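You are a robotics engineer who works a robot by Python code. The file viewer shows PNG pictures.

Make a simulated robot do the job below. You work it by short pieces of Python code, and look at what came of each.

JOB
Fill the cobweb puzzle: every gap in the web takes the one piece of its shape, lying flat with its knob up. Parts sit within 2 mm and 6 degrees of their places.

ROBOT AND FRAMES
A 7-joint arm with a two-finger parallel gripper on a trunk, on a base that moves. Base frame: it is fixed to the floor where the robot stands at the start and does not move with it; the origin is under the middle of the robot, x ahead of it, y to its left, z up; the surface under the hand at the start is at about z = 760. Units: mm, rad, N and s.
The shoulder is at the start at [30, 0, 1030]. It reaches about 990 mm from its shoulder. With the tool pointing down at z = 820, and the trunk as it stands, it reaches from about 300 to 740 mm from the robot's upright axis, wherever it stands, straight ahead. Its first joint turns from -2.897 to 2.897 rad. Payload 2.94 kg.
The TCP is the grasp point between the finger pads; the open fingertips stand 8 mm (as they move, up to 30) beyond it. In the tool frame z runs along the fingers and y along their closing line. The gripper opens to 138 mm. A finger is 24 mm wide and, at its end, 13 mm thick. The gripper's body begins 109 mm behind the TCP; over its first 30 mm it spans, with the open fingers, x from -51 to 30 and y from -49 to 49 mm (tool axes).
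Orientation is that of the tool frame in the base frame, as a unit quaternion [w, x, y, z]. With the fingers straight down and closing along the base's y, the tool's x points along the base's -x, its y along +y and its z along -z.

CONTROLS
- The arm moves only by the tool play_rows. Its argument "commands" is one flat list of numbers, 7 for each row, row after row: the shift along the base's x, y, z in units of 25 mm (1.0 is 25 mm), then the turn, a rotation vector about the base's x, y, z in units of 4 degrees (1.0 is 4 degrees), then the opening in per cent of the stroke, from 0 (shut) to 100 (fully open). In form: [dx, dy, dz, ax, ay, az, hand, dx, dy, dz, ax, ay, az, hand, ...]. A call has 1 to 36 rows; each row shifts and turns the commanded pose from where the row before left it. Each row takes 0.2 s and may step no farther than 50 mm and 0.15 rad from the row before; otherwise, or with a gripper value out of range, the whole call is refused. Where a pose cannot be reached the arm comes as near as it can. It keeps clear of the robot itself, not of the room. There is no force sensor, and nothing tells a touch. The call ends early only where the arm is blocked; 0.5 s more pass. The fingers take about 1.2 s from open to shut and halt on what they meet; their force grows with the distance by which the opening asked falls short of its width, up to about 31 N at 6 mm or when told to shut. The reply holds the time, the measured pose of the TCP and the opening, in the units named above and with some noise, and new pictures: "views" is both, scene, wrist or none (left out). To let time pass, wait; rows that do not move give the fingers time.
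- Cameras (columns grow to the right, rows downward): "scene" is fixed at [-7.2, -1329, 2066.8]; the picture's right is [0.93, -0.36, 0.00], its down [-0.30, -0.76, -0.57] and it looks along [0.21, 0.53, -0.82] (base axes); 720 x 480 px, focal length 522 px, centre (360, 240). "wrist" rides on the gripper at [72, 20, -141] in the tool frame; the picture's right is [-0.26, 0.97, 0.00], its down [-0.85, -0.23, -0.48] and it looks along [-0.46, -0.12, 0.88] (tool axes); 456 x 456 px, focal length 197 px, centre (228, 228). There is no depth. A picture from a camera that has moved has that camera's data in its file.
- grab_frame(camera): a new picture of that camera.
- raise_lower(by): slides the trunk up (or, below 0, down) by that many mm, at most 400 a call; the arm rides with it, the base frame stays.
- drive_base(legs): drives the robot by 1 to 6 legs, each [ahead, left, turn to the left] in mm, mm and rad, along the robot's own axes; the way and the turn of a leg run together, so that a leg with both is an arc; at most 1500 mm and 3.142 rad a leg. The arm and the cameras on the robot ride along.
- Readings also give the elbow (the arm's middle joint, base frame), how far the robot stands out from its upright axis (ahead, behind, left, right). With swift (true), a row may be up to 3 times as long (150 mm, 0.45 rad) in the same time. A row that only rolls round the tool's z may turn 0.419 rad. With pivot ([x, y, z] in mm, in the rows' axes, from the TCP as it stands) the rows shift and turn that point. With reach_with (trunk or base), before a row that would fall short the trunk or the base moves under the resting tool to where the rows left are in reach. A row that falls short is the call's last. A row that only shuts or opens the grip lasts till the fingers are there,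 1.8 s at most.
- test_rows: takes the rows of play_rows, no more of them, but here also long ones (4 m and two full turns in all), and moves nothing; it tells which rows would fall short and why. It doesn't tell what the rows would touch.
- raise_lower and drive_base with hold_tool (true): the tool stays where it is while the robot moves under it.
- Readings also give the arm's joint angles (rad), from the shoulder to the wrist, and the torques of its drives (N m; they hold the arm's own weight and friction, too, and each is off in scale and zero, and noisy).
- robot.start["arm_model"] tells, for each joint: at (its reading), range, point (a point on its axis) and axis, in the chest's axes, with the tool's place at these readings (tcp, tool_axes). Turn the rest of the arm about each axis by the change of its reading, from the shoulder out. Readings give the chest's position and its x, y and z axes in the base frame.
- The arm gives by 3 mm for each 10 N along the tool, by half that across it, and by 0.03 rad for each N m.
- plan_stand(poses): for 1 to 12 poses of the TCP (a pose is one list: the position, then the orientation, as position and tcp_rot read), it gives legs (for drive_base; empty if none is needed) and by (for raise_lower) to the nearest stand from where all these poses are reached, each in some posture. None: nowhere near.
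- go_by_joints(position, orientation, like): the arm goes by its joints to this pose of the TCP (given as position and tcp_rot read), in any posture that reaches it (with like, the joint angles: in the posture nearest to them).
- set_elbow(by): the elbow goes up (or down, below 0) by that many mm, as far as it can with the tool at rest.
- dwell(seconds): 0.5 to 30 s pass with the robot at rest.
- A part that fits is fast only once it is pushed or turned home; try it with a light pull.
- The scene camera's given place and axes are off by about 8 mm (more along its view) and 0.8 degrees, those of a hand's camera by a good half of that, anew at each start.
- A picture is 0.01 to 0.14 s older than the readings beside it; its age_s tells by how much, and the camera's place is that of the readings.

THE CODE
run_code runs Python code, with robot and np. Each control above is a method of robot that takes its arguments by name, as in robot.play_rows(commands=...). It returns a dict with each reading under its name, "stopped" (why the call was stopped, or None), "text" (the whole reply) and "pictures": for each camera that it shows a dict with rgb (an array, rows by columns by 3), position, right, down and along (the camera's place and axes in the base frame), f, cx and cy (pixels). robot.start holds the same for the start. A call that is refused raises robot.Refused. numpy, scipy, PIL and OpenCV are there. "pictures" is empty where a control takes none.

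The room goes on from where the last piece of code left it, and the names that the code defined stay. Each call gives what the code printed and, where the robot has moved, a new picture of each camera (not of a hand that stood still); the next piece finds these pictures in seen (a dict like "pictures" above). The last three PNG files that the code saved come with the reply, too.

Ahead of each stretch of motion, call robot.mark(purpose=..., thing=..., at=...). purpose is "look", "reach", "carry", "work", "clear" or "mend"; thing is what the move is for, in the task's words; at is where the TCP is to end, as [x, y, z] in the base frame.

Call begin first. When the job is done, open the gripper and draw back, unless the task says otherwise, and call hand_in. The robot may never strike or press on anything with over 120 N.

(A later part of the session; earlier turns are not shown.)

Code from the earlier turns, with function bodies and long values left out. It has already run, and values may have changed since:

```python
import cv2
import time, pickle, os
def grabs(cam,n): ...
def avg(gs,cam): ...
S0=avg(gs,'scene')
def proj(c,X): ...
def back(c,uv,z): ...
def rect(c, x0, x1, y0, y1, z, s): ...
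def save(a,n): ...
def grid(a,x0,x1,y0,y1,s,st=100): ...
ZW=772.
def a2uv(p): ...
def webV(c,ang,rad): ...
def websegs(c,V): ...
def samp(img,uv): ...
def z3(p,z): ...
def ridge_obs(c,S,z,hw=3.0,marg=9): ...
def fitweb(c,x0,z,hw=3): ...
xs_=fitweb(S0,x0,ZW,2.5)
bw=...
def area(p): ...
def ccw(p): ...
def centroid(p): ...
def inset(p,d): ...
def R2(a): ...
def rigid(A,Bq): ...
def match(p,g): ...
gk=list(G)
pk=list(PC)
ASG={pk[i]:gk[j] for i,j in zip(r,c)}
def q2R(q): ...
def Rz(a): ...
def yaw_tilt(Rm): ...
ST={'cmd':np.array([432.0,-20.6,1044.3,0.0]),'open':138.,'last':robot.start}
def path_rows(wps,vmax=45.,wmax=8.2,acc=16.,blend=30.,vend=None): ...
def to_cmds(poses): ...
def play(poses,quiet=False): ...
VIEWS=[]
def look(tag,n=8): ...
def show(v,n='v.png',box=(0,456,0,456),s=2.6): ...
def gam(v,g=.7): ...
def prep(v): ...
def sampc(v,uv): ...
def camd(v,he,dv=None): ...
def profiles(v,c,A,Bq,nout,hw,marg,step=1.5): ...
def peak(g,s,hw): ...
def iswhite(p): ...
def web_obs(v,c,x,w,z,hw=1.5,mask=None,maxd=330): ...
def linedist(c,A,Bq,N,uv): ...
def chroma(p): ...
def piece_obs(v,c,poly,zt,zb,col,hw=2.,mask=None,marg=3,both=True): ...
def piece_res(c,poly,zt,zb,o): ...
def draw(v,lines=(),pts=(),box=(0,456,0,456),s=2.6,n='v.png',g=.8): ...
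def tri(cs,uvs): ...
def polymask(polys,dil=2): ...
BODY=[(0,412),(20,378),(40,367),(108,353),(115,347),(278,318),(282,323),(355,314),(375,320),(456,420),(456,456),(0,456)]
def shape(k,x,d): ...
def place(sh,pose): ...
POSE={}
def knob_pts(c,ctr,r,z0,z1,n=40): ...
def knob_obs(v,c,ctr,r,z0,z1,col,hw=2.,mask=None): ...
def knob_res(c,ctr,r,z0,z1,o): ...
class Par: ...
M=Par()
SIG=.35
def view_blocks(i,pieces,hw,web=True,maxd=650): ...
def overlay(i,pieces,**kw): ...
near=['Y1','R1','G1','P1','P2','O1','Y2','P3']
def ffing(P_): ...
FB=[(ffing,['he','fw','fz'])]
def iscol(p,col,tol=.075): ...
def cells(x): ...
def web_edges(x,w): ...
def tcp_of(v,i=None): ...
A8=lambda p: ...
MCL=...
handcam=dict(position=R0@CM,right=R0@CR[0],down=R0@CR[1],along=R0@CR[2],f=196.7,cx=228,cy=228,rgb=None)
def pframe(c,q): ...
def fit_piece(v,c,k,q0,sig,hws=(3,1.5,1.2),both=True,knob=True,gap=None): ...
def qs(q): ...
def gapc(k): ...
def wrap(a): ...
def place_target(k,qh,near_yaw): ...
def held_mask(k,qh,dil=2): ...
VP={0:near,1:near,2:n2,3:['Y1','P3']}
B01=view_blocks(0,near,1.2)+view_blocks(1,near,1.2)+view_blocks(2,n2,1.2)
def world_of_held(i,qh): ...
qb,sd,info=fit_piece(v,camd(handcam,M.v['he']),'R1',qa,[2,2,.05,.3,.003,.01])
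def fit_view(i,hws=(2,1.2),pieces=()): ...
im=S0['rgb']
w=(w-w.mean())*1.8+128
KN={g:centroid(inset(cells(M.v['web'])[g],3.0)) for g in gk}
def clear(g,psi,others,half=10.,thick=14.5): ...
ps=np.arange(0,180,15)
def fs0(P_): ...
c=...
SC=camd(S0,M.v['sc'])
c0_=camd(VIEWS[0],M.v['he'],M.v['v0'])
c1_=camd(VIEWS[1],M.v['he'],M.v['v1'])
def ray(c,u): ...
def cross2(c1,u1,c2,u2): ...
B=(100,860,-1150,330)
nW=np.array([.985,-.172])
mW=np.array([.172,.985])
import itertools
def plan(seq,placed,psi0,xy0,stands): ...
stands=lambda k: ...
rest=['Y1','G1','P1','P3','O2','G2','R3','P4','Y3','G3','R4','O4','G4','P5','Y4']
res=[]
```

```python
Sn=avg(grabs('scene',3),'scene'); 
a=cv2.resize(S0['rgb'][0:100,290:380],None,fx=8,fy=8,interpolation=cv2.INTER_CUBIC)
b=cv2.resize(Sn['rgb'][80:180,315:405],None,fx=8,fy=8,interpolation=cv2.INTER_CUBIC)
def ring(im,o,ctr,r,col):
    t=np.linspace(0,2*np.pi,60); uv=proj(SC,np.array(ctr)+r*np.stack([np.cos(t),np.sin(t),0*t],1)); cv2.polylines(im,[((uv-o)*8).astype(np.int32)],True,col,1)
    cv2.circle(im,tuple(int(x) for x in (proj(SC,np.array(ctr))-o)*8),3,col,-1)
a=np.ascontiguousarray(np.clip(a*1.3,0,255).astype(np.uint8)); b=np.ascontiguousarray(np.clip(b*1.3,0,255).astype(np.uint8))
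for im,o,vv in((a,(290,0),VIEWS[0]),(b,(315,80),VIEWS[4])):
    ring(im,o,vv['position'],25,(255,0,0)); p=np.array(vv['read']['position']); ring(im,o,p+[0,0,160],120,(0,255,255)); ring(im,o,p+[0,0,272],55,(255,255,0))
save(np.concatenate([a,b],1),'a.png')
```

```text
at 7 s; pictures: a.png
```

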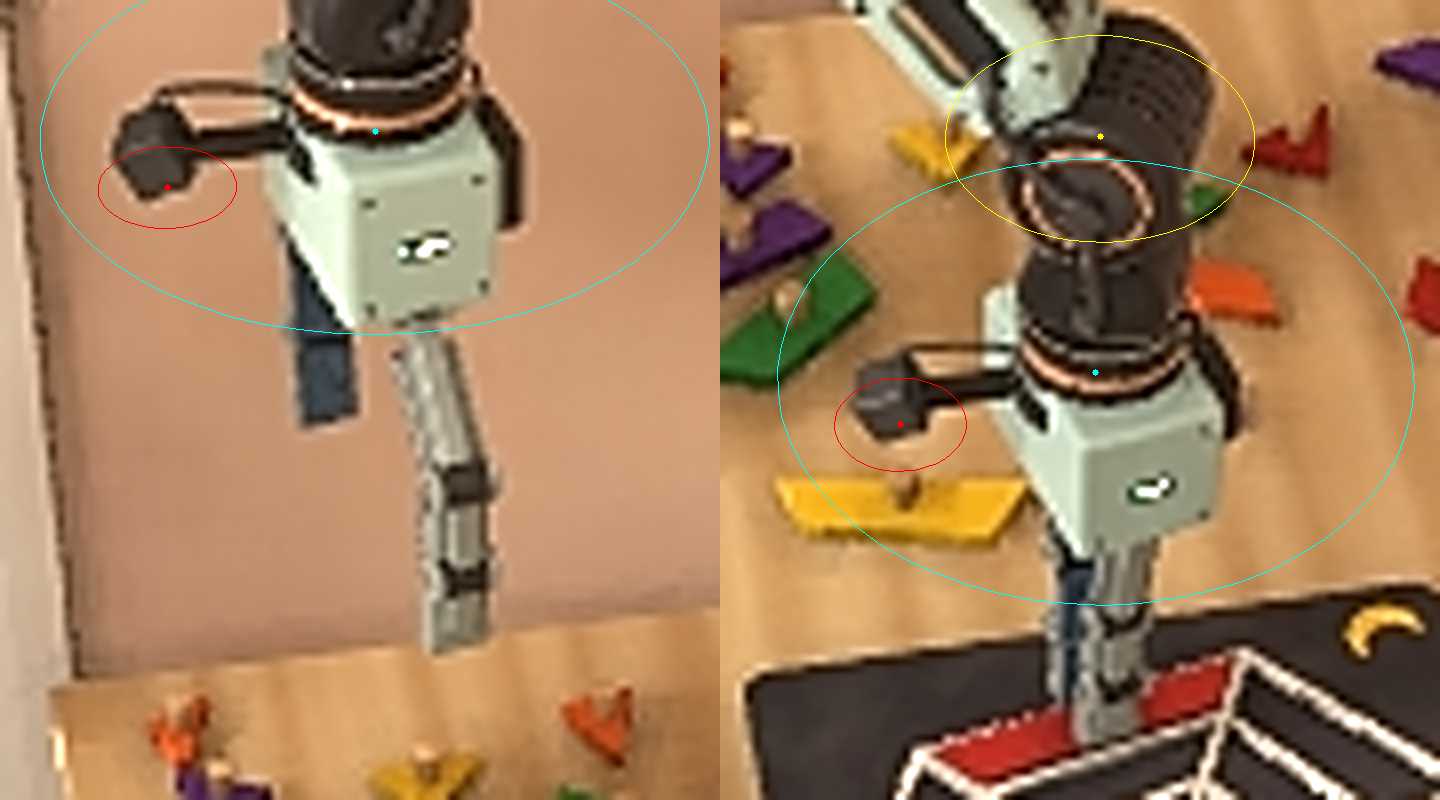

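```python
def plan(seq,placed,psi0,xy0,stands):
    grid_=np.arange(-200,150,4.); placed=list(placed); best={psi0:(0,[])}; xy=np.array(xy0)
    for k in seq:
        g=ASG[k]; pp=M.v['p'+k]; turn=wrap(-np.degrees(pp[2])); b=np.array(stands(k))
        azg=np.degrees(np.arctan2(*(pp[:2]-b)[::-1])); azp=np.degrees(np.arctan2(*(KN[g]-b)[::-1])); new={}
        d1=np.linalg.norm(pp[:2]-xy)/45; d2=np.linalg.norm(pp[:2]-KN[g])/45
        bp=np.array(list(best)); bc=np.array([best[p][0] for p in best])
        for tn in {turn,turn-360*np.sign(turn)} if abs(turn)>150 else {turn}:
          for pe in grid_:
            pg=pe-tn
            if abs(pg-azg)>140 or abs(pe-azp)>140: continue
            cam=pp[:2]+75*np.array([np.cos(np.radians(pg+164)),np.sin(np.radians(pg+164))])
            if 821-cam@nW<70 or 385-cam@mW<58: continue
            if k in('G4','O4','P5','Y4') and abs(pg+10)>100: continue
            cl=clear(g,pe,placed,half=9.5); cost=3*max(0,7-cl)**1.5+max(d2,abs(tn)/8.2)+.02*abs(tn)+.004*(abs(pg-azg)+abs(pe-azp))
            cc=bc+np.maximum(d1,abs(pg-bp)/8.2)+.02*abs(pg-bp); j=np.argmin(cc)
            if pe not in new or new[pe][0]>cc[j]+cost: new[pe]=(cc[j]+cost,best[bp[j]][1]+[(k,round(pg),float(pe),round(float(cl),1))])
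        if not new: print('none',k)
        best=new; placed.append(g); xy=KN[g]
    return min(best.values(),key=lambda t:t[0])
res=[]
for p in itertools.permutations(['Y2','P2','O1','R2','O3']):
    res.append((plan(list(p),[(1,2)],2.,KN[(1,2)],stands)[0],p))
res.sort(); print(res[:5])
rng=np.random.default_rng(0); seq=list(res[0][1])+rest; bc,bh=plan(seq,[(1,2)],2.,KN[(1,2)],stands)
t=time.time()
while time.time()-t<25:
    s2=list(seq); lo,hi=[(0,12),(12,16),(16,20)][rng.choice(3,p=[.7,.15,.15])]; i,j=rng.integers(lo,hi,2); s2.insert(j,s2.pop(i))
    if s2==seq or s2[0] not in near: continue
    c,h=plan(s2,[(1,2)],2.,KN[(1,2)],stands)
    if c<bc: bc,bh,seq=c,h,s2
print(bc); [print(x) for x in bh];
```

```text
[(np.float64(140.83885772013494), ('Y2', 'P2', 'O3', 'R2', 'O1')), (np.float64(140.9778541359617), ('P2', 'O3', 'R2', 'Y2', 'O1')), (np.float64(140.9960232327163), ('P2', 'Y2', 'O3', 'R2', 'O1')), (np.float64(141.39902977790277), ('Y2', 'O3', 'R2', 'P2', 'O1')), (np.float64(141.63574218116034), ('P2', 'O3', 'Y2', 'R2', 'O1'))]
540.2841799133352
('P2', -6, 32.0, 77.5)
('Y2', 29, 44.0, 23.2)
('O3', 45, -108.0, 8.4)
('R2', -110, 52.0, 13.9)
('P1', 50, -28.0, 51.5)
('O1', -28, 88.0, 6.7)
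('O2', 90, 0.0, 40.7)
('G1', 9, -136.0, 38.4)
('G2', -129, -32.0, 13.6)
('Y1', -30, -68.0, 55.0)
('P3', -68, -8.0, 37.2)
('R3', -9, -60.0, 8.4)
('R4', -87, -48.0, 17.8)
('G3', -90, 68.0, 2.6)
('P4', 49, -80.0, 10.6)
('Y3', -85, 76.0, 8.0)
('O4', 43, 68.0, 7.0)
('G4', 85, -64.0, 7.5)
('Y4', 45, -16.0, 10.2)
('P5', -6, 148.0, 3.7)
at 7 s; pictures: none, as the robot has not moved
```

```python
NAME={'R':'red','G':'green','P':'purple','O':'orange','Y':'yellow'}
def nm(k): return '%s %s puzzle piece'%(NAME[k[0]],'triangular' if ASG[k][1]==0 else 'four-sided')
PLAN={x[0]:x for x in bh}; DONE=['R1']; ZT=850.; ZPRE=846.; OP=28.
def knobxy(k): return place(M.v['k'+k],M.v['p'+k])
def release(k,op=19.5):
    c0=ST['cmd'].copy(); robot.mark(purpose='clear',thing=nm(k),at=[float(c0[0]),float(c0[1]),float(c0[2])])
    play([np.r_[c0,op]],quiet=True)
def goto_pre(k,psi,via=(),zt=ZT):
    c0=ST['cmd'].copy(); xy=knobxy(k)
    robot.mark(purpose='reach',thing=nm(k),at=[float(xy[0]),float(xy[1]),801.])
    wp=[(c0[0],c0[1],zt+4,c0[3],ST['open']+1)] if c0[2]<zt-10 else []
    r=play(path_rows(wp+list(via)+[(*xy,ZPRE,psi,OP)]))
    v=look('pre '+k,8); v['filled']=[ASG[d] for d in DONE]; return v
release('R1'); v=goto_pre('P2',-6)
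show(gam(v),'a.png',(120,320,130,360),6)
```

```text
t=10.8 rows 13 cmd [407.83 158.74 846.    -6.  ] err [ 1.67  0.26 -0.8 ] yawerr 0.27 tilt [-0.24 -0.22] open 27.1
at 11 s; pictures: scene, wrist, a.png
```

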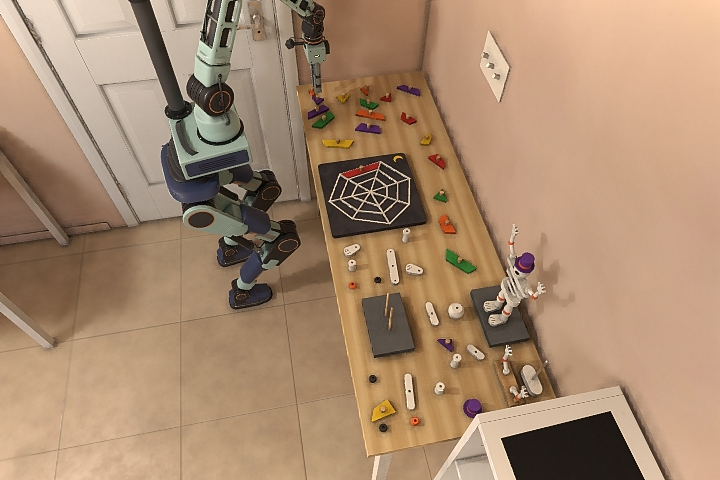

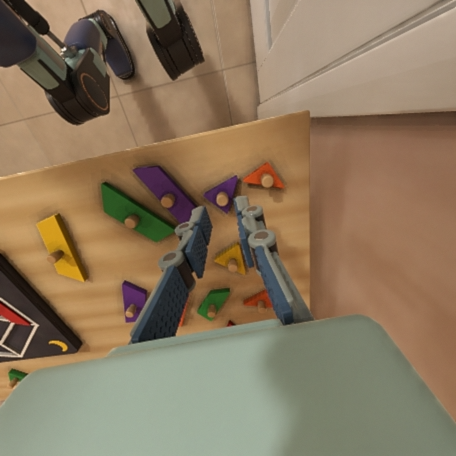

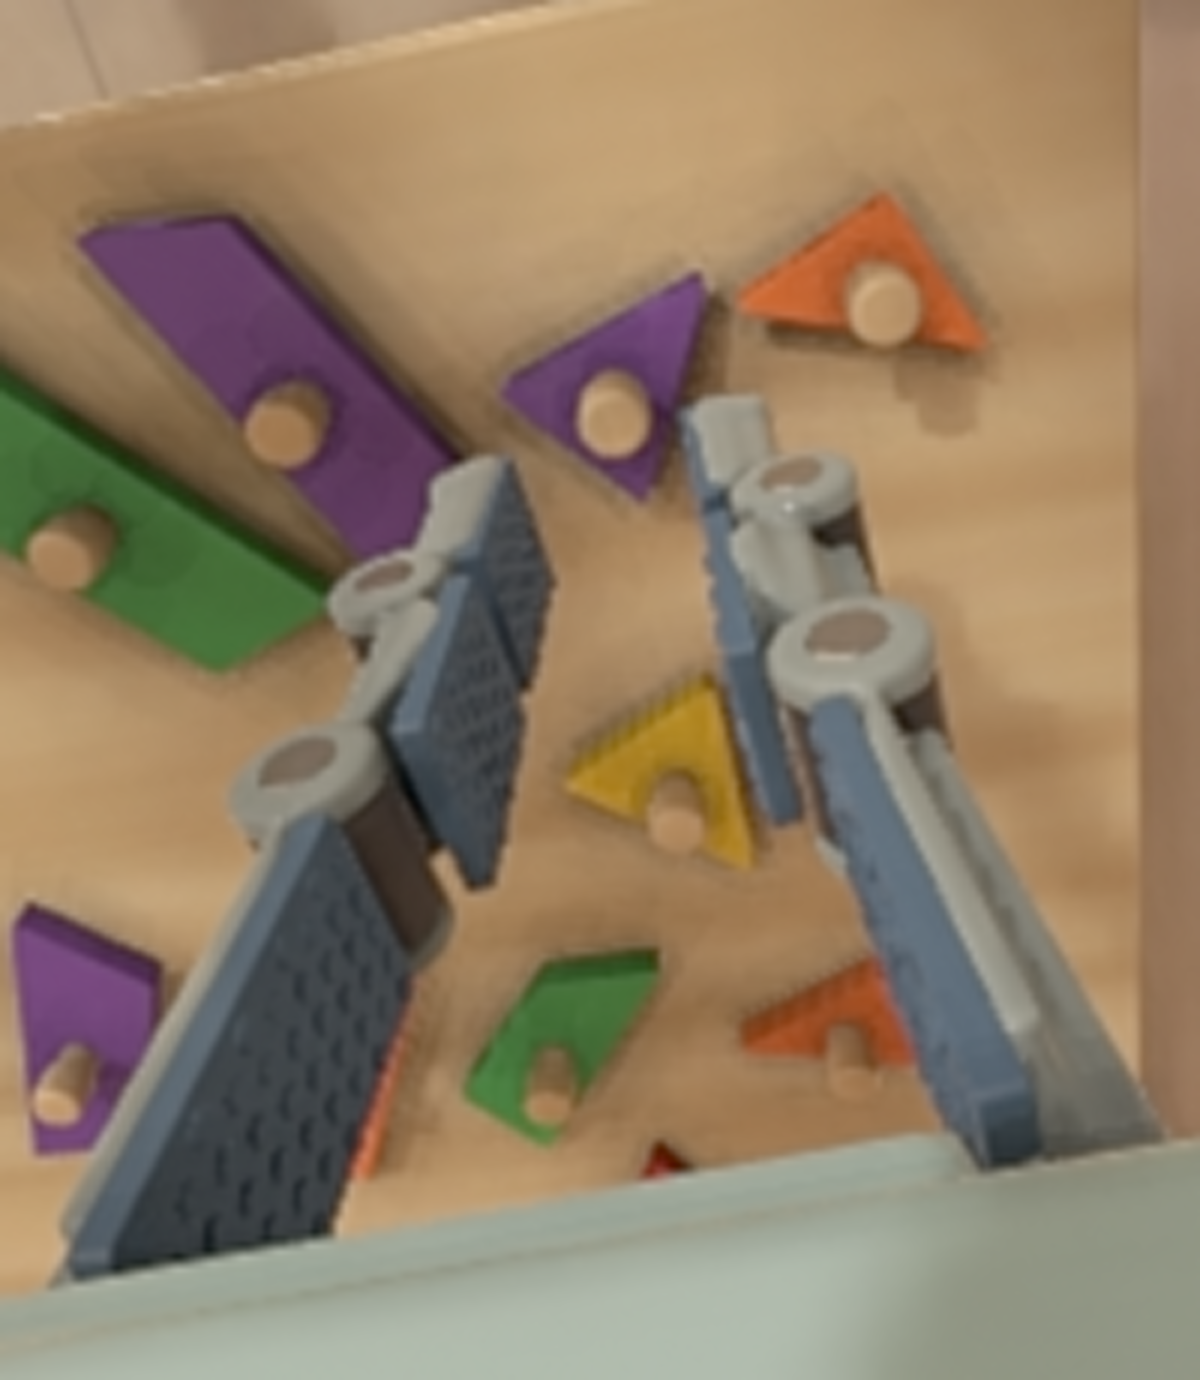

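```python
A6=lambda p:np.array(p)/6+[120,130]
MOP=polymask([BODY,A6([(50,1290),(62,1220),(255,850),(230,805),(255,750),(340,715),(355,650),(328,610),(345,570),(415,548),(432,478),(480,455),(510,455),(558,580),(530,690),(495,885),(470,892),(450,870),(455,925),(412,975),(330,1240)]),
 A6([(680,410),(705,395),(765,393),(778,452),(845,455),(862,500),(882,595),(925,625),(952,745),(1170,1145),(980,1170),(915,1060),(820,860),(775,828),(720,650)])],dil=2)
i=len(VIEWS)-1; VIEWS[i]['mask']=MOP
VP[i]=['P2','O1','P1','G1','Y1','Y2','P3']
M.prior['d']=(np.array([2.8]),np.array(.3))
B01=B01+view_blocks(3,VP[3],1.2) if False else B01
VIEWS[3]['mask']=MCL|held_mask('R1',qb); VIEWS[4]['mask']=MCL|held_mask('R1',qb,3); VP[4]=['Y1','P3']; VIEWS[4]['filled']=[(1,2)]
BL={j:view_blocks(j,VP[j],1.2) for j in range(5)}
def bundle(extra=(),iters=4):
    fr=['he','web','zw','w','zt','th','d','kr','kh','fw','fz','bw','bp']+['v%d'%j for j in BL]
    ks=set(k for j in BL for k in VP.get(j,())); fr+=['p'+k for k in ks]+['k'+k for k in ks]
    M.solve(sum(BL.values(),[])+FB,fr,iters=iters); return fr
t=time.time()
for hw in(2.5,1.2):
    BL[i]=view_blocks(i,VP[i],hw,web=False); fr=bundle()
print(time.time()-t)
for k in fr:
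    if k[0]!='p' and k!='web': print(k,M.v[k],M.sd[k])
overlay(i,VP[i],box=(120,320,130,330),s=6,n='a.png')
def shape_check(k,views,hw=2.2):
    """free outline of piece k from these views, compared with each open gap"""
    P_=M.v; poly=place(shape(k,P_['web'],P_['d'][0]),P_['p'+k]); zt=P_['zt'][0]; S=Par(); S.add('p',poly.ravel(),4.)
    for h in(hw+1,hw,1.3):
        bl=[]; n=np.zeros(len(poly),int)
        for j in views:
            v=VIEWS[j]; c=camd(v,P_['he'],P_.get('v%d'%j)); o=piece_obs(v,c,S.v['p'].reshape(-1,2),zt,zt-P_['th'][0],k[0],h,v.get('mask'))
            if len(o): bl.append((lambda Q,o=o,c=c:(piece_res(c,Q['p'].reshape(-1,2),zt,zt-P_['th'][0],o)-P_['bp'])/SIG/np.where(o[:,3]>0,2.5,1),['p'])); n+=np.bincount(o[:,0].astype(int),minlength=len(poly))
        S.solve(bl,['p'])
    p=S.v['p'].reshape(-1,2); Gc=cells(P_['web'])
    sc=sorted((round(float(m[0]),2),g,round(float(np.degrees(m[1])),1)) for g in gk if g not in [ASG[d] for d in DONE] for m in match(p,inset(Gc[g],P_['d'][0]))[:2])
    print(k,'planned',ASG[k],'turn %.1f'%wrap(-np.degrees(P_['p'+k][2])),'edge pts',n,'best',sc[:3]); return p
for k in VP[i]: shape_check(k,[j for j in VP if k in VP[j] and j>0])
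```

```text
22.922697067260742
he [ 4.21 -0.49 -2.08  2.14 -0.91  3.78 -0.81] [0.27 0.4  0.85 0.88 0.84 1.1  1.53]
zw [774.06] [0.86]
w [2.04] [0.01]
zt [767.16] [0.86]
th [8.94] [0.1]
d [2.66] [0.07]
kr [5.71] [0.05]
kh [16.31] [0.21]
fw [11.37] [0.23]
fz [ 8.08 28.58] [0.64 0.97]
bw [0.35] [0.01]
bp [-0.01] [0.05]
v0 [ 0.12 -0.32 -0.12 -1.36 -0.18 -1.04] [0.25 0.22 0.24 0.7  0.77 0.63]
v1 [-0.28  0.45 -0.17 -0.49 -1.76  1.11] [0.17 0.15 0.14 0.66 0.74 0.63]
v2 [ 0.08 -0.46  0.6   0.09  0.6   0.22] [0.17 0.16 0.16 0.67 0.74 0.64]
v3 [-0.13  0.23 -0.46  2.18  0.79 -0.41] [0.2  0.19 0.16 0.68 0.72 0.66]
v4 [ 0.2  -0.2   0.17  0.28  1.75  0.12] [0.2  0.19 0.16 0.67 0.71 0.66]
v5 [ 0.01  0.29 -0.02 -0.95 -0.73 -0.22] [0.25 0.25 0.23 0.87 0.95 0.76]
kR1 [ 0.01 -0.32] [0.2  0.17]
kG1 [-0.16 -0.98] [0.12 0.15]
kY2 [0.37 0.33] [0.21 0.23]
kO1 [-0.2   0.42] [0.2 0.2]
kP3 [0.3  0.22] [0.19 0.17]
kP2 [-0.26  0.8 ] [0.19 0.17]
kY1 [-0.12 -0.06] [0.12 0.14]
kP1 [ 0.31 -0.4 ] [0.15 0.12]
P2 planned (3, 0) turn 38.3 edge pts [16 49 83] best [(0.12, (3, 0), 38.3), (2.24, (4, 0), -4.6), (3.06, (2, 0), 86.5)]
O1 planned (6, 0) turn 116.2 edge pts [23 35 19] best [(0.31, (6, 0), 116.1), (2.44, (5, 0), 30.7), (5.06, (0, 0), -64.8)]
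P1 planned (6, 2) turn -77.9 edge pts [44 69 33 91] best [(0.21, (6, 2), -77.8), (3.35, (1, 1), 169.6), (4.03, (4, 2), 13.6)]
G1 planned (3, 2) turn -144.8 edge pts [19 94 24 27] best [(0.98, (3, 2), -145.1), (4.09, (5, 2), 120.7), (4.53, (4, 2), 176.1)]
Y1 planned (2, 2) turn -38.3 edge pts [ 24 199  76 232] best [(0.16, (2, 2), -38.3), (3.39, (0, 2), 76.8), (4.52, (5, 2), 174.6)]
Y2 planned (1, 0) turn 14.7 edge pts [39 45 47] best [(0.12, (1, 0), 14.7), (2.55, (2, 0), -168.7), (3.71, (4, 0), 100.4)]
P3 planned (4, 2) turn 60.4 edge pts [ 47 176  43  85] best [(0.11, (4, 2), 60.4), (4.01, (6, 2), -31.0), (4.38, (3, 2), 99.3)]
at 11 s; pictures: a.png
```

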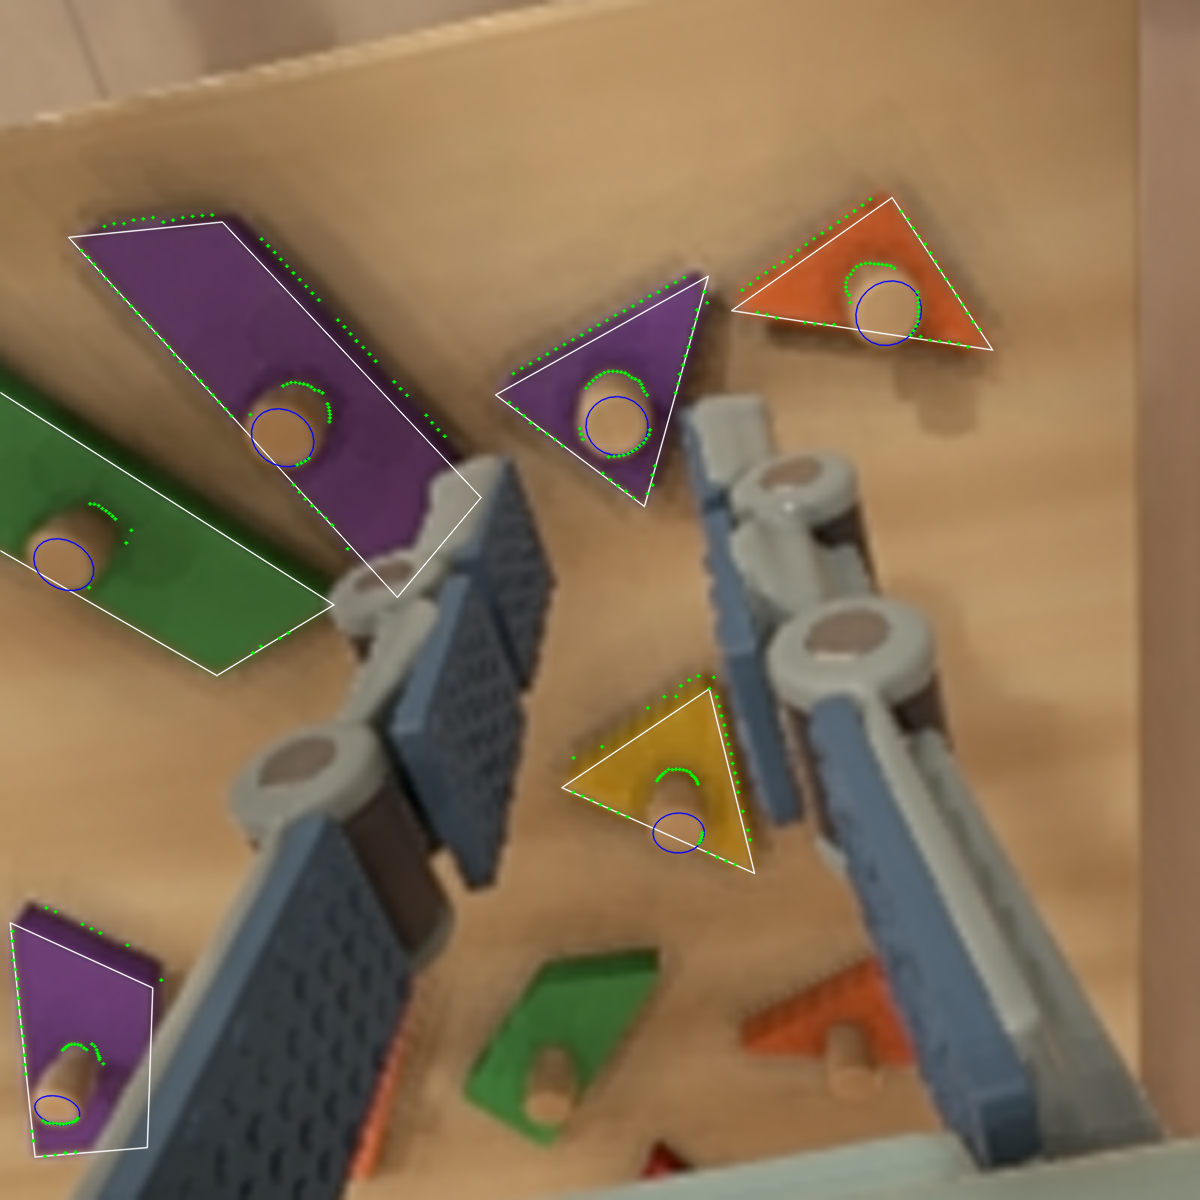

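```python
from scipy.special import ndtr
def lin(p): 
    p=np.clip(p,0,255)/255; return np.where(p<.04045,p/12.92,((p+.055)/1.055)**2.4)
COLV={'R':[(160,38,36),(110,25,22)],'G':[(42,98,36),(40,72,30)],'P':[(76,36,82),(62,30,60)],'O':[(205,80,28),(160,60,22)],'Y':[(205,155,30),(160,115,18)]}
def iscol(p,col,tol=.06):
    ch=chroma(p); return np.min([np.linalg.norm(ch-chroma(c),axis=-1) for c in COLV[col]],0)<tol
BLUR=.85
def piece_obs(v,c,poly,zt,zb,col,hw=2.,mask=None,marg=3,both=True):
    """top edges by colour unmixing; a side face that looks at the camera is part of the fitted profile"""
    obs=[]; q_=np.roll(poly,-1,0)
    for j in range(len(poly)):
        e=q_[j]-poly[j]; e/=np.linalg.norm(e); n=np.array([e[1],-e[0]])
        A,Bq=z3(poly[j],zt),z3(q_[j],zt)
        if min((A-c['position'])@c['along'],(Bq-c['position'])@c['along'])<30: continue
        L=np.linalg.norm(Bq-A); a=A+(Bq-A)*marg/L; b=Bq-(Bq-A)*marg/L; m=max(int(np.linalg.norm(proj(c,a)-proj(c,b))/1.5),2)
        X=a+np.linspace(0,1,min(m,150))[:,None]*(b-a); uv=proj(c,X); d=uv[-1]-uv[0]; d/=np.linalg.norm(d); nn=np.array([-d[1],d[0]])
        if (proj(c,a+z3(n,0))-uv[0])@nn<0: nn=-nn
        ws=np.clip((proj(c,X+[0,0,zb-zt])-uv)@nn,0,None)
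        if ws.max()>.3 and not both: continue
        H,Wd=v['rgb'].shape[:2]
        for q,w in zip(uv,ws):
            if q[0]<8 or q[1]<8 or q[0]>Wd-8 or q[1]>H-8: continue
            s=np.arange(-hw-1.75,hw+w+1.76,.25); pts=q+s[:,None]*nn
            if mask is not None:
                pp=np.clip(q+np.array([-1.5,0,w+1.5])[:,None]*nn,0,455).astype(int)
                if mask[pp[:,1],pp[:,0]].any(): continue
            pr=np.mean(sampc(v,pts[None]+np.array([-.6,.6])[:,None,None]*d),0); pl=lin(pr)
            cin=pr[:3].mean(0); cout=pr[-3:].mean(0)
            if not iscol(cin,col,.07) or not iscol(pr[2],col,.07) or iscol(cout,col,.075): continue
            Bm=np.stack([lin(cin),lin(cout)],1); cs=Bm[:,0]@Bm[:,1]/np.prod(np.linalg.norm(Bm,axis=0))
            if cs>.992: continue
            Wt=1/np.sqrt(Bm.mean(1)+.01); al=np.linalg.lstsq(Bm*Wt[:,None],(pl*Wt).T,rcond=None)[0][0]
            ts=np.arange(-hw,hw+.01,.1); f1=ndtr((ts[:,None]-s)/BLUR); f2=ndtr((ts[:,None]+w-s)/BLUR)-f1
            sd=np.clip(((f2*(al-f1)).sum(1)+.15*.55)/((f2*f2).sum(1)+.15),.05,1.6); E=((al-f1-sd[:,None]*f2)**2).sum(1)+.15*(sd-.55)**2
            i=int(np.argmin(E))
            if i==0 or i==len(ts)-1 or E[i]/len(s)>.03: continue
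            t=ts[i]+.05*(E[i-1]-E[i+1])/(E[i-1]-2*E[i]+E[i+1]+1e-12)
            obs.append((j,*(q+nn*t),w>.6))
    return np.array(obs).reshape(-1,4)
def piece_res(c,poly,zt,zb,o):
    j=o[:,0].astype(int); q=np.roll(poly,-1,0); e=q-poly; e/=np.linalg.norm(e,axis=1)[:,None]; n=np.stack([e[:,1],-e[:,0]],1)
    return linedist(c,z3(poly[j],zt),z3(q[j],zt),z3(n[j],0),o[:,1:3])
def edge_report(js):
    P_=M.v
    for j in js:
        v=VIEWS[j]; c=camd(v,P_['he'],P_['v%d'%j])
        for k in VP[j]:
            poly=place(shape(k,P_['web'],P_['d'][0]),P_['p'+k]); zt=P_['zt'][0]; o=piece_obs(v,c,poly,zt,zt-P_['th'][0],k[0],1.5,v.get('mask'))
            if not len(o): continue
            r=piece_res(c,poly,zt,0,o)-P_['bp']
            print(j,k,' '.join('%d%s:%d(%+.2f~%.2f)'%(e,'s' if o[o[:,0]==e,3].mean()>.5 else 't',(o[:,0]==e).sum(),np.median(r[o[:,0]==e]),r[o[:,0]==e].std()) for e in range(4) if (o[:,0]==e).any()))
M.v['th'][0]=8; M.prior['th']=(np.array([8.]),np.array(.01)); M.prior['d']=(np.array([2.8]),np.array(1.))
t=time.time()
for hw in(1.8,1.5):
    BL={j:view_blocks(j,VP[j],hw,web=j<5) for j in range(6)}; fr=bundle()
print(time.time()-t)
for k in fr:
    if k[0]!='p' and k!='web': print(k,M.v[k],M.sd[k])
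edge_report([1,2,3,5]); overlay(5,VP[5],box=(120,320,130,330),s=6,n='a.png');
```

```text
30.057029724121094
he [ 4.18 -0.45 -2.19  2.3  -0.75  3.28  0.23] [0.27 0.4  0.85 0.87 0.84 1.09 1.48]
zw [774.04] [0.86]
w [2.03] [0.01]
zt [766.63] [0.86]
th [8.] [0.01]
d [2.63] [0.05]
kr [5.54] [0.05]
kh [16.97] [0.2]
fw [11.36] [0.23]
fz [ 8.1  28.54] [0.64 0.97]
bw [0.36] [0.01]
bp [0.15] [0.04]
v0 [ 0.03 -0.31  0.12 -1.12 -0.51 -1.35] [0.25 0.22 0.24 0.69 0.77 0.63]
v1 [-0.17  0.51 -0.01 -0.52 -1.21  0.91] [0.17 0.15 0.14 0.65 0.73 0.62]
v2 [ 0.05 -0.5   0.63  0.02  0.87  0.37] [0.17 0.15 0.15 0.66 0.74 0.63]
v3 [-0.14  0.31 -0.79  1.54 -0.13 -0.65] [0.2  0.19 0.15 0.67 0.72 0.65]
v4 [ 0.21 -0.13 -0.16 -0.39  0.84 -0.18] [0.2  0.19 0.15 0.67 0.71 0.65]
v5 [0.03 0.12 0.21 0.4  0.34 0.76] [0.25 0.24 0.21 0.84 0.96 0.74]
kR1 [ 0.36 -0.13] [0.19 0.16]
kG1 [-0.03 -0.7 ] [0.11 0.12]
kY2 [0.4  0.41] [0.21 0.22]
kO1 [-0.6   0.81] [0.19 0.2 ]
kP3 [0.04 0.85] [0.18 0.17]
kP2 [0.6  1.11] [0.17 0.17]
kY1 [-0.02 -0.14] [0.12 0.13]
kP1 [ 0.43 -0.26] [0.14 0.12]
1 Y1 1s:20(-0.44~0.05) 2s:13(+0.06~0.09) 3t:32(-0.04~0.12)
1 R1 0t:10(-0.01~0.08) 1t:37(-0.11~0.17) 2t:14(-0.02~0.05) 3t:49(-0.10~0.14)
1 G1 0t:15(-0.04~0.06) 1t:52(-0.03~0.08) 2s:20(-0.01~0.20) 3t:34(-0.03~0.07)
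1 P1 0t:14(-0.10~0.04) 1s:49(-0.16~0.15) 2t:15(-0.19~0.10) 3t:29(-0.12~0.24)
1 P2 0s:15(+0.16~0.13) 1t:16(+0.07~0.28) 2s:27(+0.16~0.40)
1 O1 0t:7(-0.04~0.07) 1s:22(+0.02~0.27) 2s:16(-0.09~0.42)
1 Y2 0t:13(+0.13~0.11) 1s:20(+0.29~0.16) 2t:17(+0.15~0.17)
1 P3 0s:13(+0.14~0.19) 1s:29(-0.02~0.44) 2t:11(+0.03~0.28) 3t:16(+0.07~0.37)
2 Y1 0t:7(+0.16~0.04) 1s:3(-1.18~0.52) 2s:16(+0.33~0.17) 3t:43(-0.03~0.07)
2 G1 0t:19(+0.01~0.09) 1t:63(-0.06~0.06) 2s:25(-0.02~0.19) 3t:41(-0.12~0.08)
2 P1 0t:19(-0.05~0.07) 1s:60(-0.07~0.17) 2t:19(-0.07~0.09) 3t:35(-0.03~0.15)
2 P2 0s:18(+0.25~0.13) 1t:17(+0.17~0.22) 2s:28(+0.35~0.44)
2 Y2 0t:14(+0.06~0.13) 1s:25(+0.33~0.15) 2t:17(+0.10~0.09)
2 P3 0s:4(-0.12~0.19) 1s:31(-0.23~0.14) 3t:14(+0.20~0.19)
3 Y1 0s:15(-0.36~0.05) 1t:79(+0.01~0.19) 2t:22(-0.08~0.07) 3s:66(+0.25~0.09)
3 P3 0t:14(-0.09~0.11) 1s:49(+0.47~0.28) 2t:14(-0.16~0.20) 3t:22(+0.09~0.31)
5 P2 0t:12(+0.41~0.40) 1t:14(+0.10~0.35) 2s:22(+0.22~0.47)
5 O1 0t:15(+0.04~0.12) 1s:17(+0.08~0.37) 2t:15(+0.05~0.14)
5 P1 0s:12(+0.01~0.34) 1t:34(-0.16~0.20) 3s:33(+0.08~0.09)
5 G1 0t:10(-0.08~0.09) 1s:53(+0.06~0.08) 2t:16(+0.02~0.20) 3t:27(+0.06~0.16)
5 Y1 0t:14(+0.05~0.06) 1s:44(-0.04~0.17) 2t:10(+0.01~0.13) 3t:27(-0.05~0.13)
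5 Y2 0t:4(+0.59~0.16) 1s:16(+0.34~0.12) 2t:8(+0.03~0.11)
5 P3 0s:13(+0.20~0.17) 1t:18(+0.16~0.36) 2t:3(+0.62~0.01)
at 11 s; pictures: a.png
```

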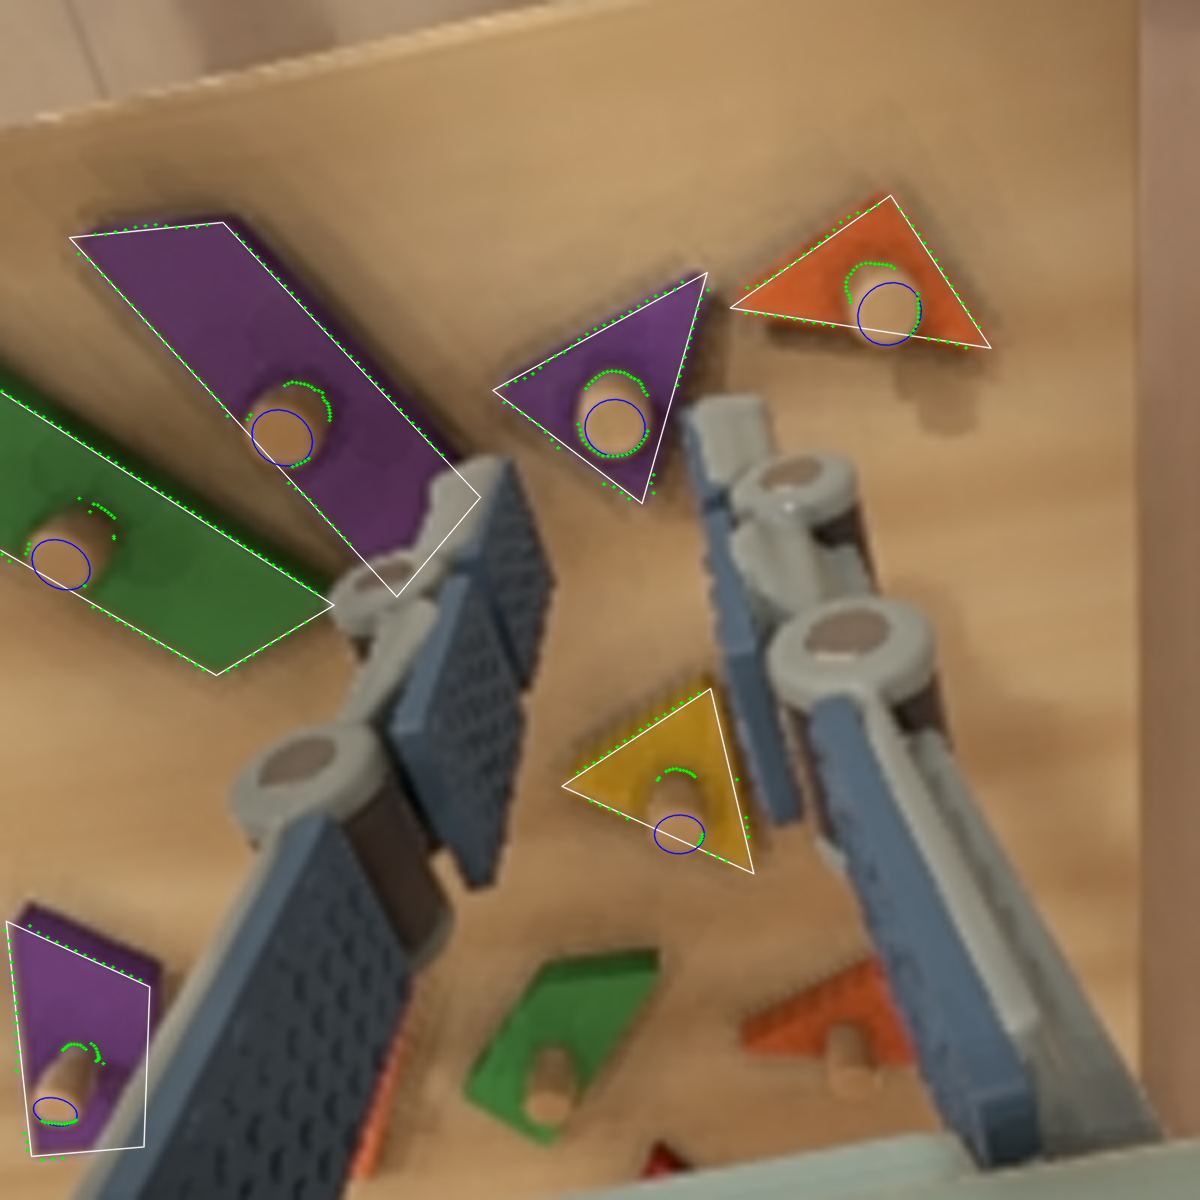

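```python
M.add('kb',5.5,1.)
def knob_res(c,ctr,r,z0,z1,o,rb=None):
    rb=M.v['kb'][0] if rb is None else rb
    u=np.stack([np.cos(o[:,0]),np.sin(o[:,0])],1); t=np.stack([-u[:,1],u[:,0]],1); z=np.where(o[:,3]>0,z1,z0); p=ctr+np.where(o[:,3]>0,r,rb)[:,None]*u
    return linedist(c,z3(p,z),z3(p+.3*t,z),z3(u,0),o[:,1:3])
for k in pk: M.v['k'+k][:]=0; M.prior['k'+k]=(np.zeros(2),np.array(.02))
def bundle(extra=(),iters=4):
    fr=['he','web','zw','w','zt','d','kr','kb','kh','fw','fz','bw','bp']+['v%d'%j for j in BL]
    ks=set(k for j in BL for k in VP.get(j,())); fr+=['p'+k for k in ks]
    M.solve([(f,ke+['kb'] if 'kr' in ke else ke) for f,ke in sum(BL.values(),[])]+FB,fr,iters=iters); return fr
fr=bundle(iters=6)
for k in fr:
    if k[0]!='p' and k!='web': print(k,M.v[k],M.sd[k])
def fit_piece(v,c,k,q0,sig,hws=(3,1.8,1.5),both=True,knob=True,gap=None):
    P_=M.v; sh=shape(k,P_['web'],P_['d'][0]); th=P_['th'][0]; q=np.array(q0,float); sig=np.array(sig,float)
    for hw in hws:
        cp=pframe(c,q); o=piece_obs(v,cp,sh,0,-th,k[0],hw,v.get('mask'),both=both)
        ok=knob_obs(v,cp,P_['k'+k],P_['kr'][0],0,P_['kh'][0],k[0],hw,v.get('mask')) if knob else np.zeros((0,4))
        def f(q):
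            cp=pframe(c,q); r=[(piece_res(cp,sh,0,-th,o)-P_['bp'])/SIG/np.where(o[:,3]>0,1.8,1)] if len(o) else []
            if len(ok): r.append(knob_res(cp,P_['k'+k],P_['kr'][0],0,P_['kh'][0],ok)/SIG/np.where(ok[:,3]>0,1.5,3))
            return np.concatenate(r) if r else np.zeros(0)
        S=Par(); S.add('q',q,sig,q0); S.solve([(lambda P:f(P['q']),['q'])],['q'],iters=8); q=S.v['q']
    cp=pframe(c,q); r=piece_res(cp,sh,0,-th,o)-P_['bp'] if len(o) else np.zeros(0)
    info=' '.join('%d%s:%d(%+.2f)'%(j,'s' if o[o[:,0]==j,3].mean()>.5 else 't',(o[:,0]==j).sum(),np.median(r[o[:,0]==j])) for j in range(len(sh)) if (o[:,0]==j).any())
    if len(ok):
        r=knob_res(cp,P_['k'+k],P_['kr'][0],0,P_['kh'][0],ok); info+=' knob '+' '.join('%d(%+.2f)'%((ok[:,3]==f_).sum(),np.median(r[ok[:,3]==f_])) for f_ in(0,1) if (ok[:,3]==f_).any())
    a=np.linspace(0,2*np.pi,24); u=np.stack([np.cos(a),np.sin(a)],1)
    v['pl']=[(proj(cp,z3(sh,0)),(255,255,255)),(proj(cp,z3(P_['k'+k]+P_['kr'][0]*u,P_['kh'][0])),(0,0,255))]; v['pp']=[(o[:,1:3],(0,255,0)),(ok[:,1:3],(0,255,255))]
    return q,S.sd['q'],info
def tcp_est(i):
    """best guess of the tool's pose at view i: picture's data (refined if fitted) and the readings"""
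    v=VIEWS[i]
    if 'v%d'%i in M.v and i in FITTED: p,Rt=tcp_of(v,i); return p,yaw_tilt(Rt)[0]
    p,Rt=tcp_of(v); y=yaw_tilt(Rt)[0]; y2=yaw_tilt(q2R(v['read']['tcp_rot']))[0]
    return (p+v['read']['position'])/2,y+np.radians(wrap(np.degrees(y2-y)))/2
FITTED=set(range(6)); HELD={}
def grasp(k):
    i0=len(VIEWS)-1; c0=ST['cmd'].copy(); p,_=tcp_est(i0); e=np.clip((p-c0[:3])[:2],-1.5,1.5)*.6
    xy=M.v['p'+k][:2]-R2(np.radians(c0[3]))@np.array([0,-.4])-e; zg=M.v['zt'][0]+33.6
    robot.mark(purpose='reach',thing=nm(k),at=[float(xy[0]),float(xy[1]),float(zg)])
    rows=list(path_rows([(*xy,822,c0[3],OP),(*xy,zg,c0[3],OP)],vend=9)); rows.append(np.r_[xy,zg,c0[3],0])
    r=play(rows); v=look('held '+k,8); v['mask']=MCL; v['filled']=[ASG[d] for d in DONE]; i=len(VIEWS)-1
    p,yw=tcp_est(i); q0=np.r_[R2(-yw)@(M.v['p'+k][:2]-p[:2]),M.v['p'+k][2]-yw,M.v['zt'][0]-p[2],0,0]; q0[2]=np.radians(wrap(np.degrees(q0[2])))
    print('expected',qs(q0)); q0[1]=-.4
    q,sd,info=fit_piece(v,camd(handcam,M.v['he']),k,q0,[.6,.3,.012,.15,.002,.004]); print('in hand ',qs(q),'sd',sd[:2],'%.2f'%np.degrees(sd[2]),info)
    HELD[k]=dict(q=q,i=i); draw(v,v['pl'],v['pp'],(150,300,130,280),6,'a.png'); return q
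print(M.v['pP2']); q=grasp('P2')
```

```text
he [ 4.14 -0.42 -2.19  2.39 -0.49  3.24  0.3 ] [0.27 0.4  0.85 0.86 0.83 1.08 1.46]
zw [773.99] [0.86]
w [2.03] [0.01]
zt [766.54] [0.86]
d [2.62] [0.05]
kr [6.19] [0.06]
kb [4.8] [0.06]
kh [16.54] [0.16]
fw [11.36] [0.23]
fz [ 8.1  28.53] [0.64 0.97]
bw [0.35] [0.01]
bp [0.15] [0.04]
v0 [ 0.01 -0.37  0.21 -1.03 -0.5  -1.3 ] [0.25 0.21 0.24 0.69 0.77 0.63]
v1 [-0.14  0.55 -0.   -0.64 -1.14  0.84] [0.17 0.15 0.14 0.65 0.73 0.62]
v2 [ 0.08 -0.44  0.62 -0.17  0.98  0.31] [0.17 0.15 0.15 0.66 0.73 0.63]
v3 [-0.16  0.32 -0.82  1.54 -0.23 -0.48] [0.2  0.19 0.15 0.67 0.72 0.65]
v4 [ 0.2  -0.12 -0.19 -0.43  0.75 -0.04] [0.2  0.19 0.15 0.67 0.71 0.65]
v5 [0.01 0.05 0.17 0.65 0.29 0.54] [0.25 0.24 0.21 0.84 0.95 0.74]
[407.06 157.    -0.67]
t=12.6 rows 5 cmd [406.89 157.42 800.14  -6.  ] err [0.21 0.98 2.06] yawerr 0.27 tilt [-0.13 -0.22] open 12.8
expected [0.27 -1.12 | -32.60 deg | z -35.26 | tilt 0.00 0.00]
in hand  [-0.09 -0.45 | -32.30 deg | z -35.26 | tilt -0.00 0.01] sd [0.32 0.23] 0.58 1t:4(-0.05) 2s:4(+0.25) knob 1(+1.19)
at 13 s; pictures: scene, wrist, a.png
```

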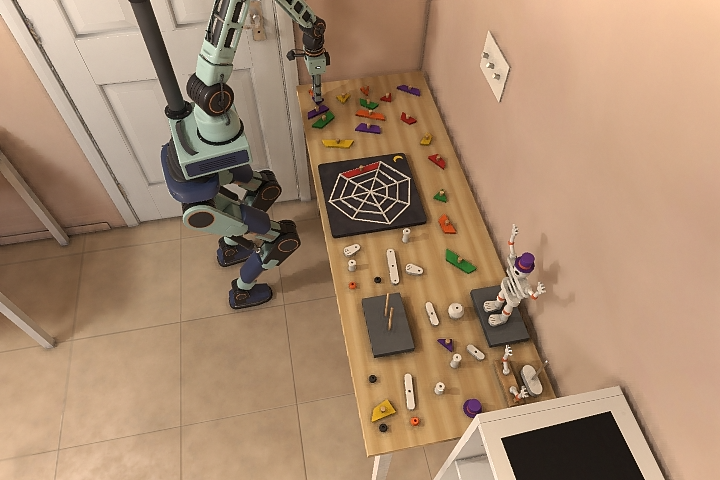

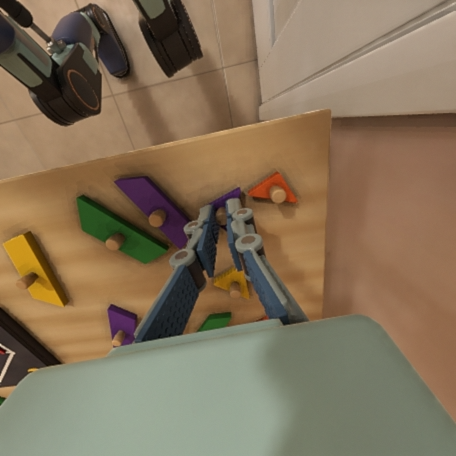

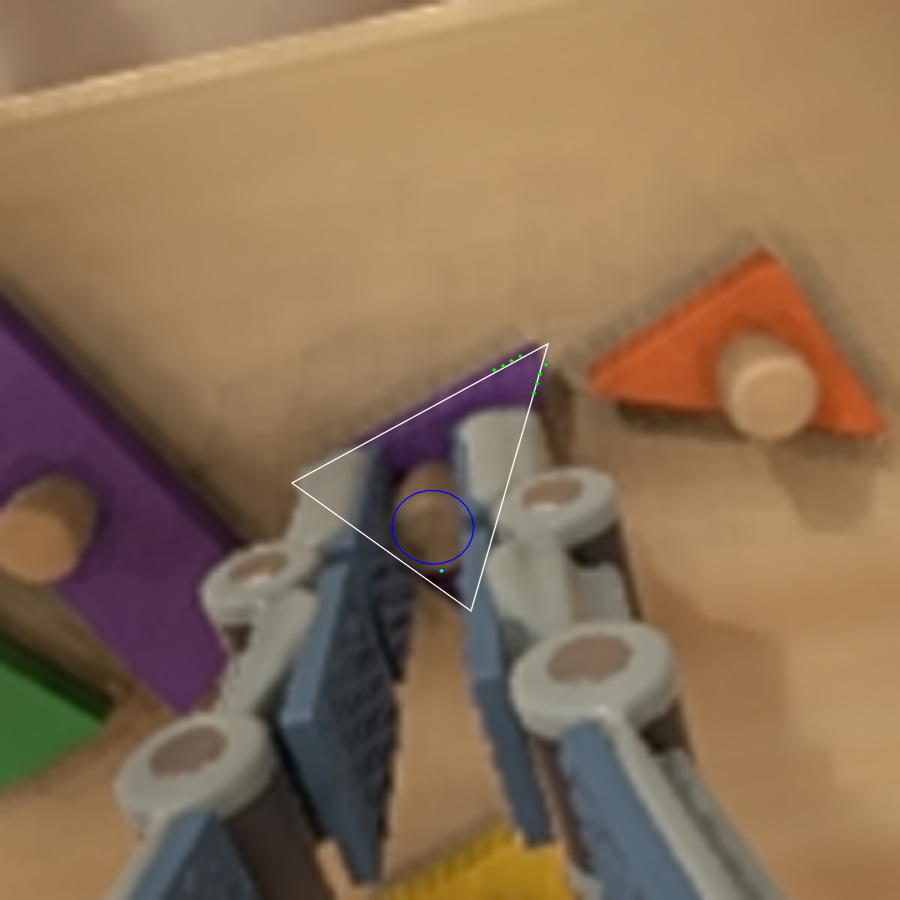

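```python
def iscol(p,col,tol=None):
    p=np.asarray(p,float); R_,G_,B_=p[...,0],p[...,1],p[...,2]; mx=p.max(-1)+4
    if col=='P': return (R_-G_>.17*mx)&(B_-G_>.2*mx)
    if col=='R': return (G_<.42*R_)&(B_<.45*R_)&(G_-B_<.14*R_)
    if col=='O': return (G_>.25*R_)&(G_<.54*R_)&(B_<.28*R_)
    if col=='Y': return (G_>.6*R_)&(G_<.9*R_)&(B_<.3*R_)
    if col=='G': return (G_>1.25*R_)&(G_>1.3*B_)
GONE=set(['R1'])
def visible(i,skip=(),maxd=340):
    v=VIEWS[i]; c=camd(v,M.v['he']); out=[]
    for k in pk:
        if k in GONE or k in skip: continue
        X=z3(M.v['p'+k][:2],767.); 
        if (X-c['position'])@c['along']<60 or np.linalg.norm(X-c['position'])>maxd: continue
        u=proj(c,X)
        if 15<u[0]<441 and 15<u[1]<310: out.append(k)
    return out
def add_view(i,pieces,web=False,hws=(3,1.8,1.5)):
    VP[i]=list(pieces)
    for hw in hws:
        BL[i]=view_blocks(i,pieces,hw,web=web,maxd=330); fr=['v%d'%i]+['p'+k for k in pieces]+[ 'v%d'%j for j in (i-1,) if j in BL and set(VP[j])&set(pieces)]
        M.solve([b for j in BL for b in BL[j] if set(b[1])&set(fr)],fr,iters=4)
    if len(BL[i])>=3 or (web and BL[i]): FITTED.add(i)
def inhand(k,i):
    v=VIEWS[i]; GONE.add(k); add_view(i,visible(i),hws=(2,1.5))
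    p,yw=tcp_est(i); q0=np.r_[R2(-yw)@(M.v['p'+k][:2]-p[:2]),M.v['p'+k][2]-yw,M.v['zt'][0]-p[2],0,0]; q0[2]=np.radians(wrap(np.degrees(q0[2])))
    tl_=yaw_tilt(tcp_of(v,i)[1])[1]; q0[4:6]=-R2(-yw)@tl_[:2]; q0[:2]+=np.array([q0[5],-q0[4]])*q0[3]
    print('expected',qs(q0),VP[i]); q0[1]=-.4
    q,sd,info=fit_piece(v,camd(handcam,M.v['he']),k,q0,[.4,.3,.012,.1,.002,.003]); print('in hand ',qs(q),'sd',sd[:2],'%.2f'%np.degrees(sd[2]),info)
    HELD[k]=dict(q=q,i=i); draw(v,v['pl'],v['pp'],(150,300,130,280),5,'a.png'); return q
def grasp(k):
    i0=len(VIEWS)-1; c0=ST['cmd'].copy(); p,_=tcp_est(i0); e=np.clip((p-c0[:3])[:2],-1.5,1.5)*.6
    xy=M.v['p'+k][:2]-R2(np.radians(c0[3]))@np.array([0,-.4])-e; zg=M.v['zt'][0]+33.2
    robot.mark(purpose='reach',thing=nm(k),at=[float(xy[0]),float(xy[1]),float(zg)])
    rows=list(path_rows([(*xy,822,c0[3],OP),(*xy,zg,c0[3],OP)],vend=9)); rows.append(np.r_[xy,zg,c0[3],0])
    r=play(rows); v=look('held '+k,8); v['mask']=MCL; v['filled']=[ASG[d] for d in DONE]
    assert 10.5<r['opening']<14.5
    return inhand(k,len(VIEWS)-1)
for j in range(6): BL[j]=view_blocks(j,VP[j],1.5,web=j<5)
bundle()
for k in('zw','zt','d','bp','kr','kb','kh'): print(k,M.v[k],end=' ')
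print(); q=inhand('P2',6)
```

```text
zw [774.] zt [766.53] d [2.61] bp [0.15] kr [6.26] kb [4.9] kh [16.42] 
expected [0.09 -0.28 | -32.55 deg | z -34.32 | tilt 0.17 0.10] ['Y1', 'G1', 'P1', 'O1', 'Y2']
in hand  [-0.19 -0.47 | -32.11 deg | z -34.33 | tilt 0.17 0.10] sd [0.28 0.23] 0.55 1t:4(-0.05) 2s:4(+0.36) knob 1(+0.99)
at 13 s; pictures: a.png
```

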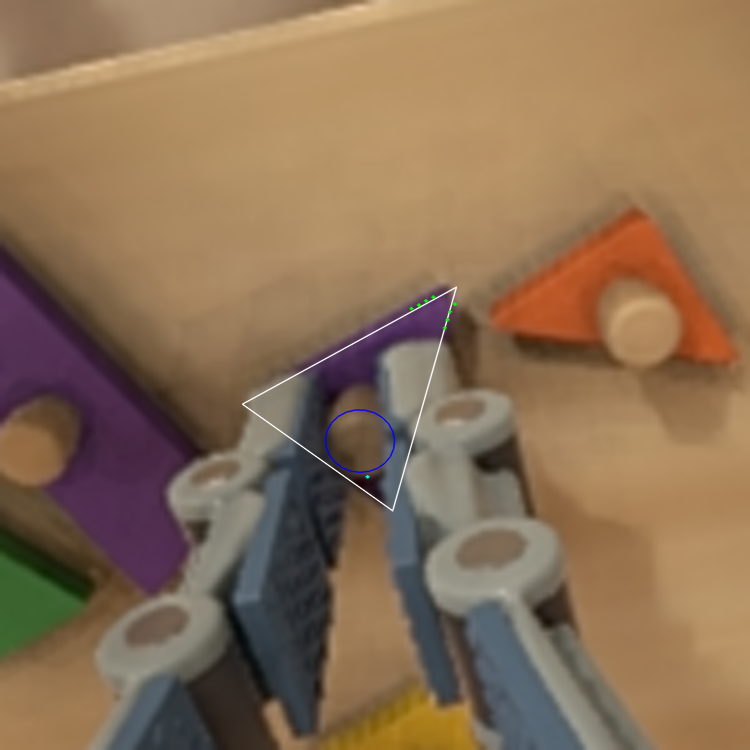

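```python
v=VIEWS[6]; im=gam(v)['rgb'].copy(); im2=im.copy(); im2[MCL]=im2[MCL]*.5+np.array([120,0,0]); im3=im.copy(); im3[iscol(v['rgb'],'P')]=(255,0,255)
save(np.concatenate([cv2.resize(np.float32(x[175:245,190:260]),None,fx=8,fy=8,interpolation=cv2.INTER_NEAREST) for x in(im,im2,im3)],1),'a.png')
print(v['rgb'][188:214,222].round())
```

```text
[[136. 106.  72.]
 [135. 105.  73.]
 [130. 102.  70.]
 [121.  94.  64.]
 [114.  90.  62.]
 [106.  83.  59.]
 [103.  80.  65.]
 [ 93.  69.  69.]
 [ 71.  45.  63.]
 [ 64.  36.  68.]
 [ 64.  36.  73.]
 [ 56.  30.  66.]
 [ 46.  22.  54.]
 [ 45.  23.  53.]
 [ 44.  23.  52.]
 [ 42.  21.  50.]
 [ 43.  23.  51.]
 [ 40.  20.  45.]
 [ 44.  25.  40.]
 [ 62.  42.  43.]
 [ 72.  51.  39.]
 [ 79.  57.  39.]
 [ 83.  60.  39.]
 [ 87.  62.  40.]
 [ 94.  69.  46.]
 [102.  77.  54.]]
at 13 s; pictures: a.png
```

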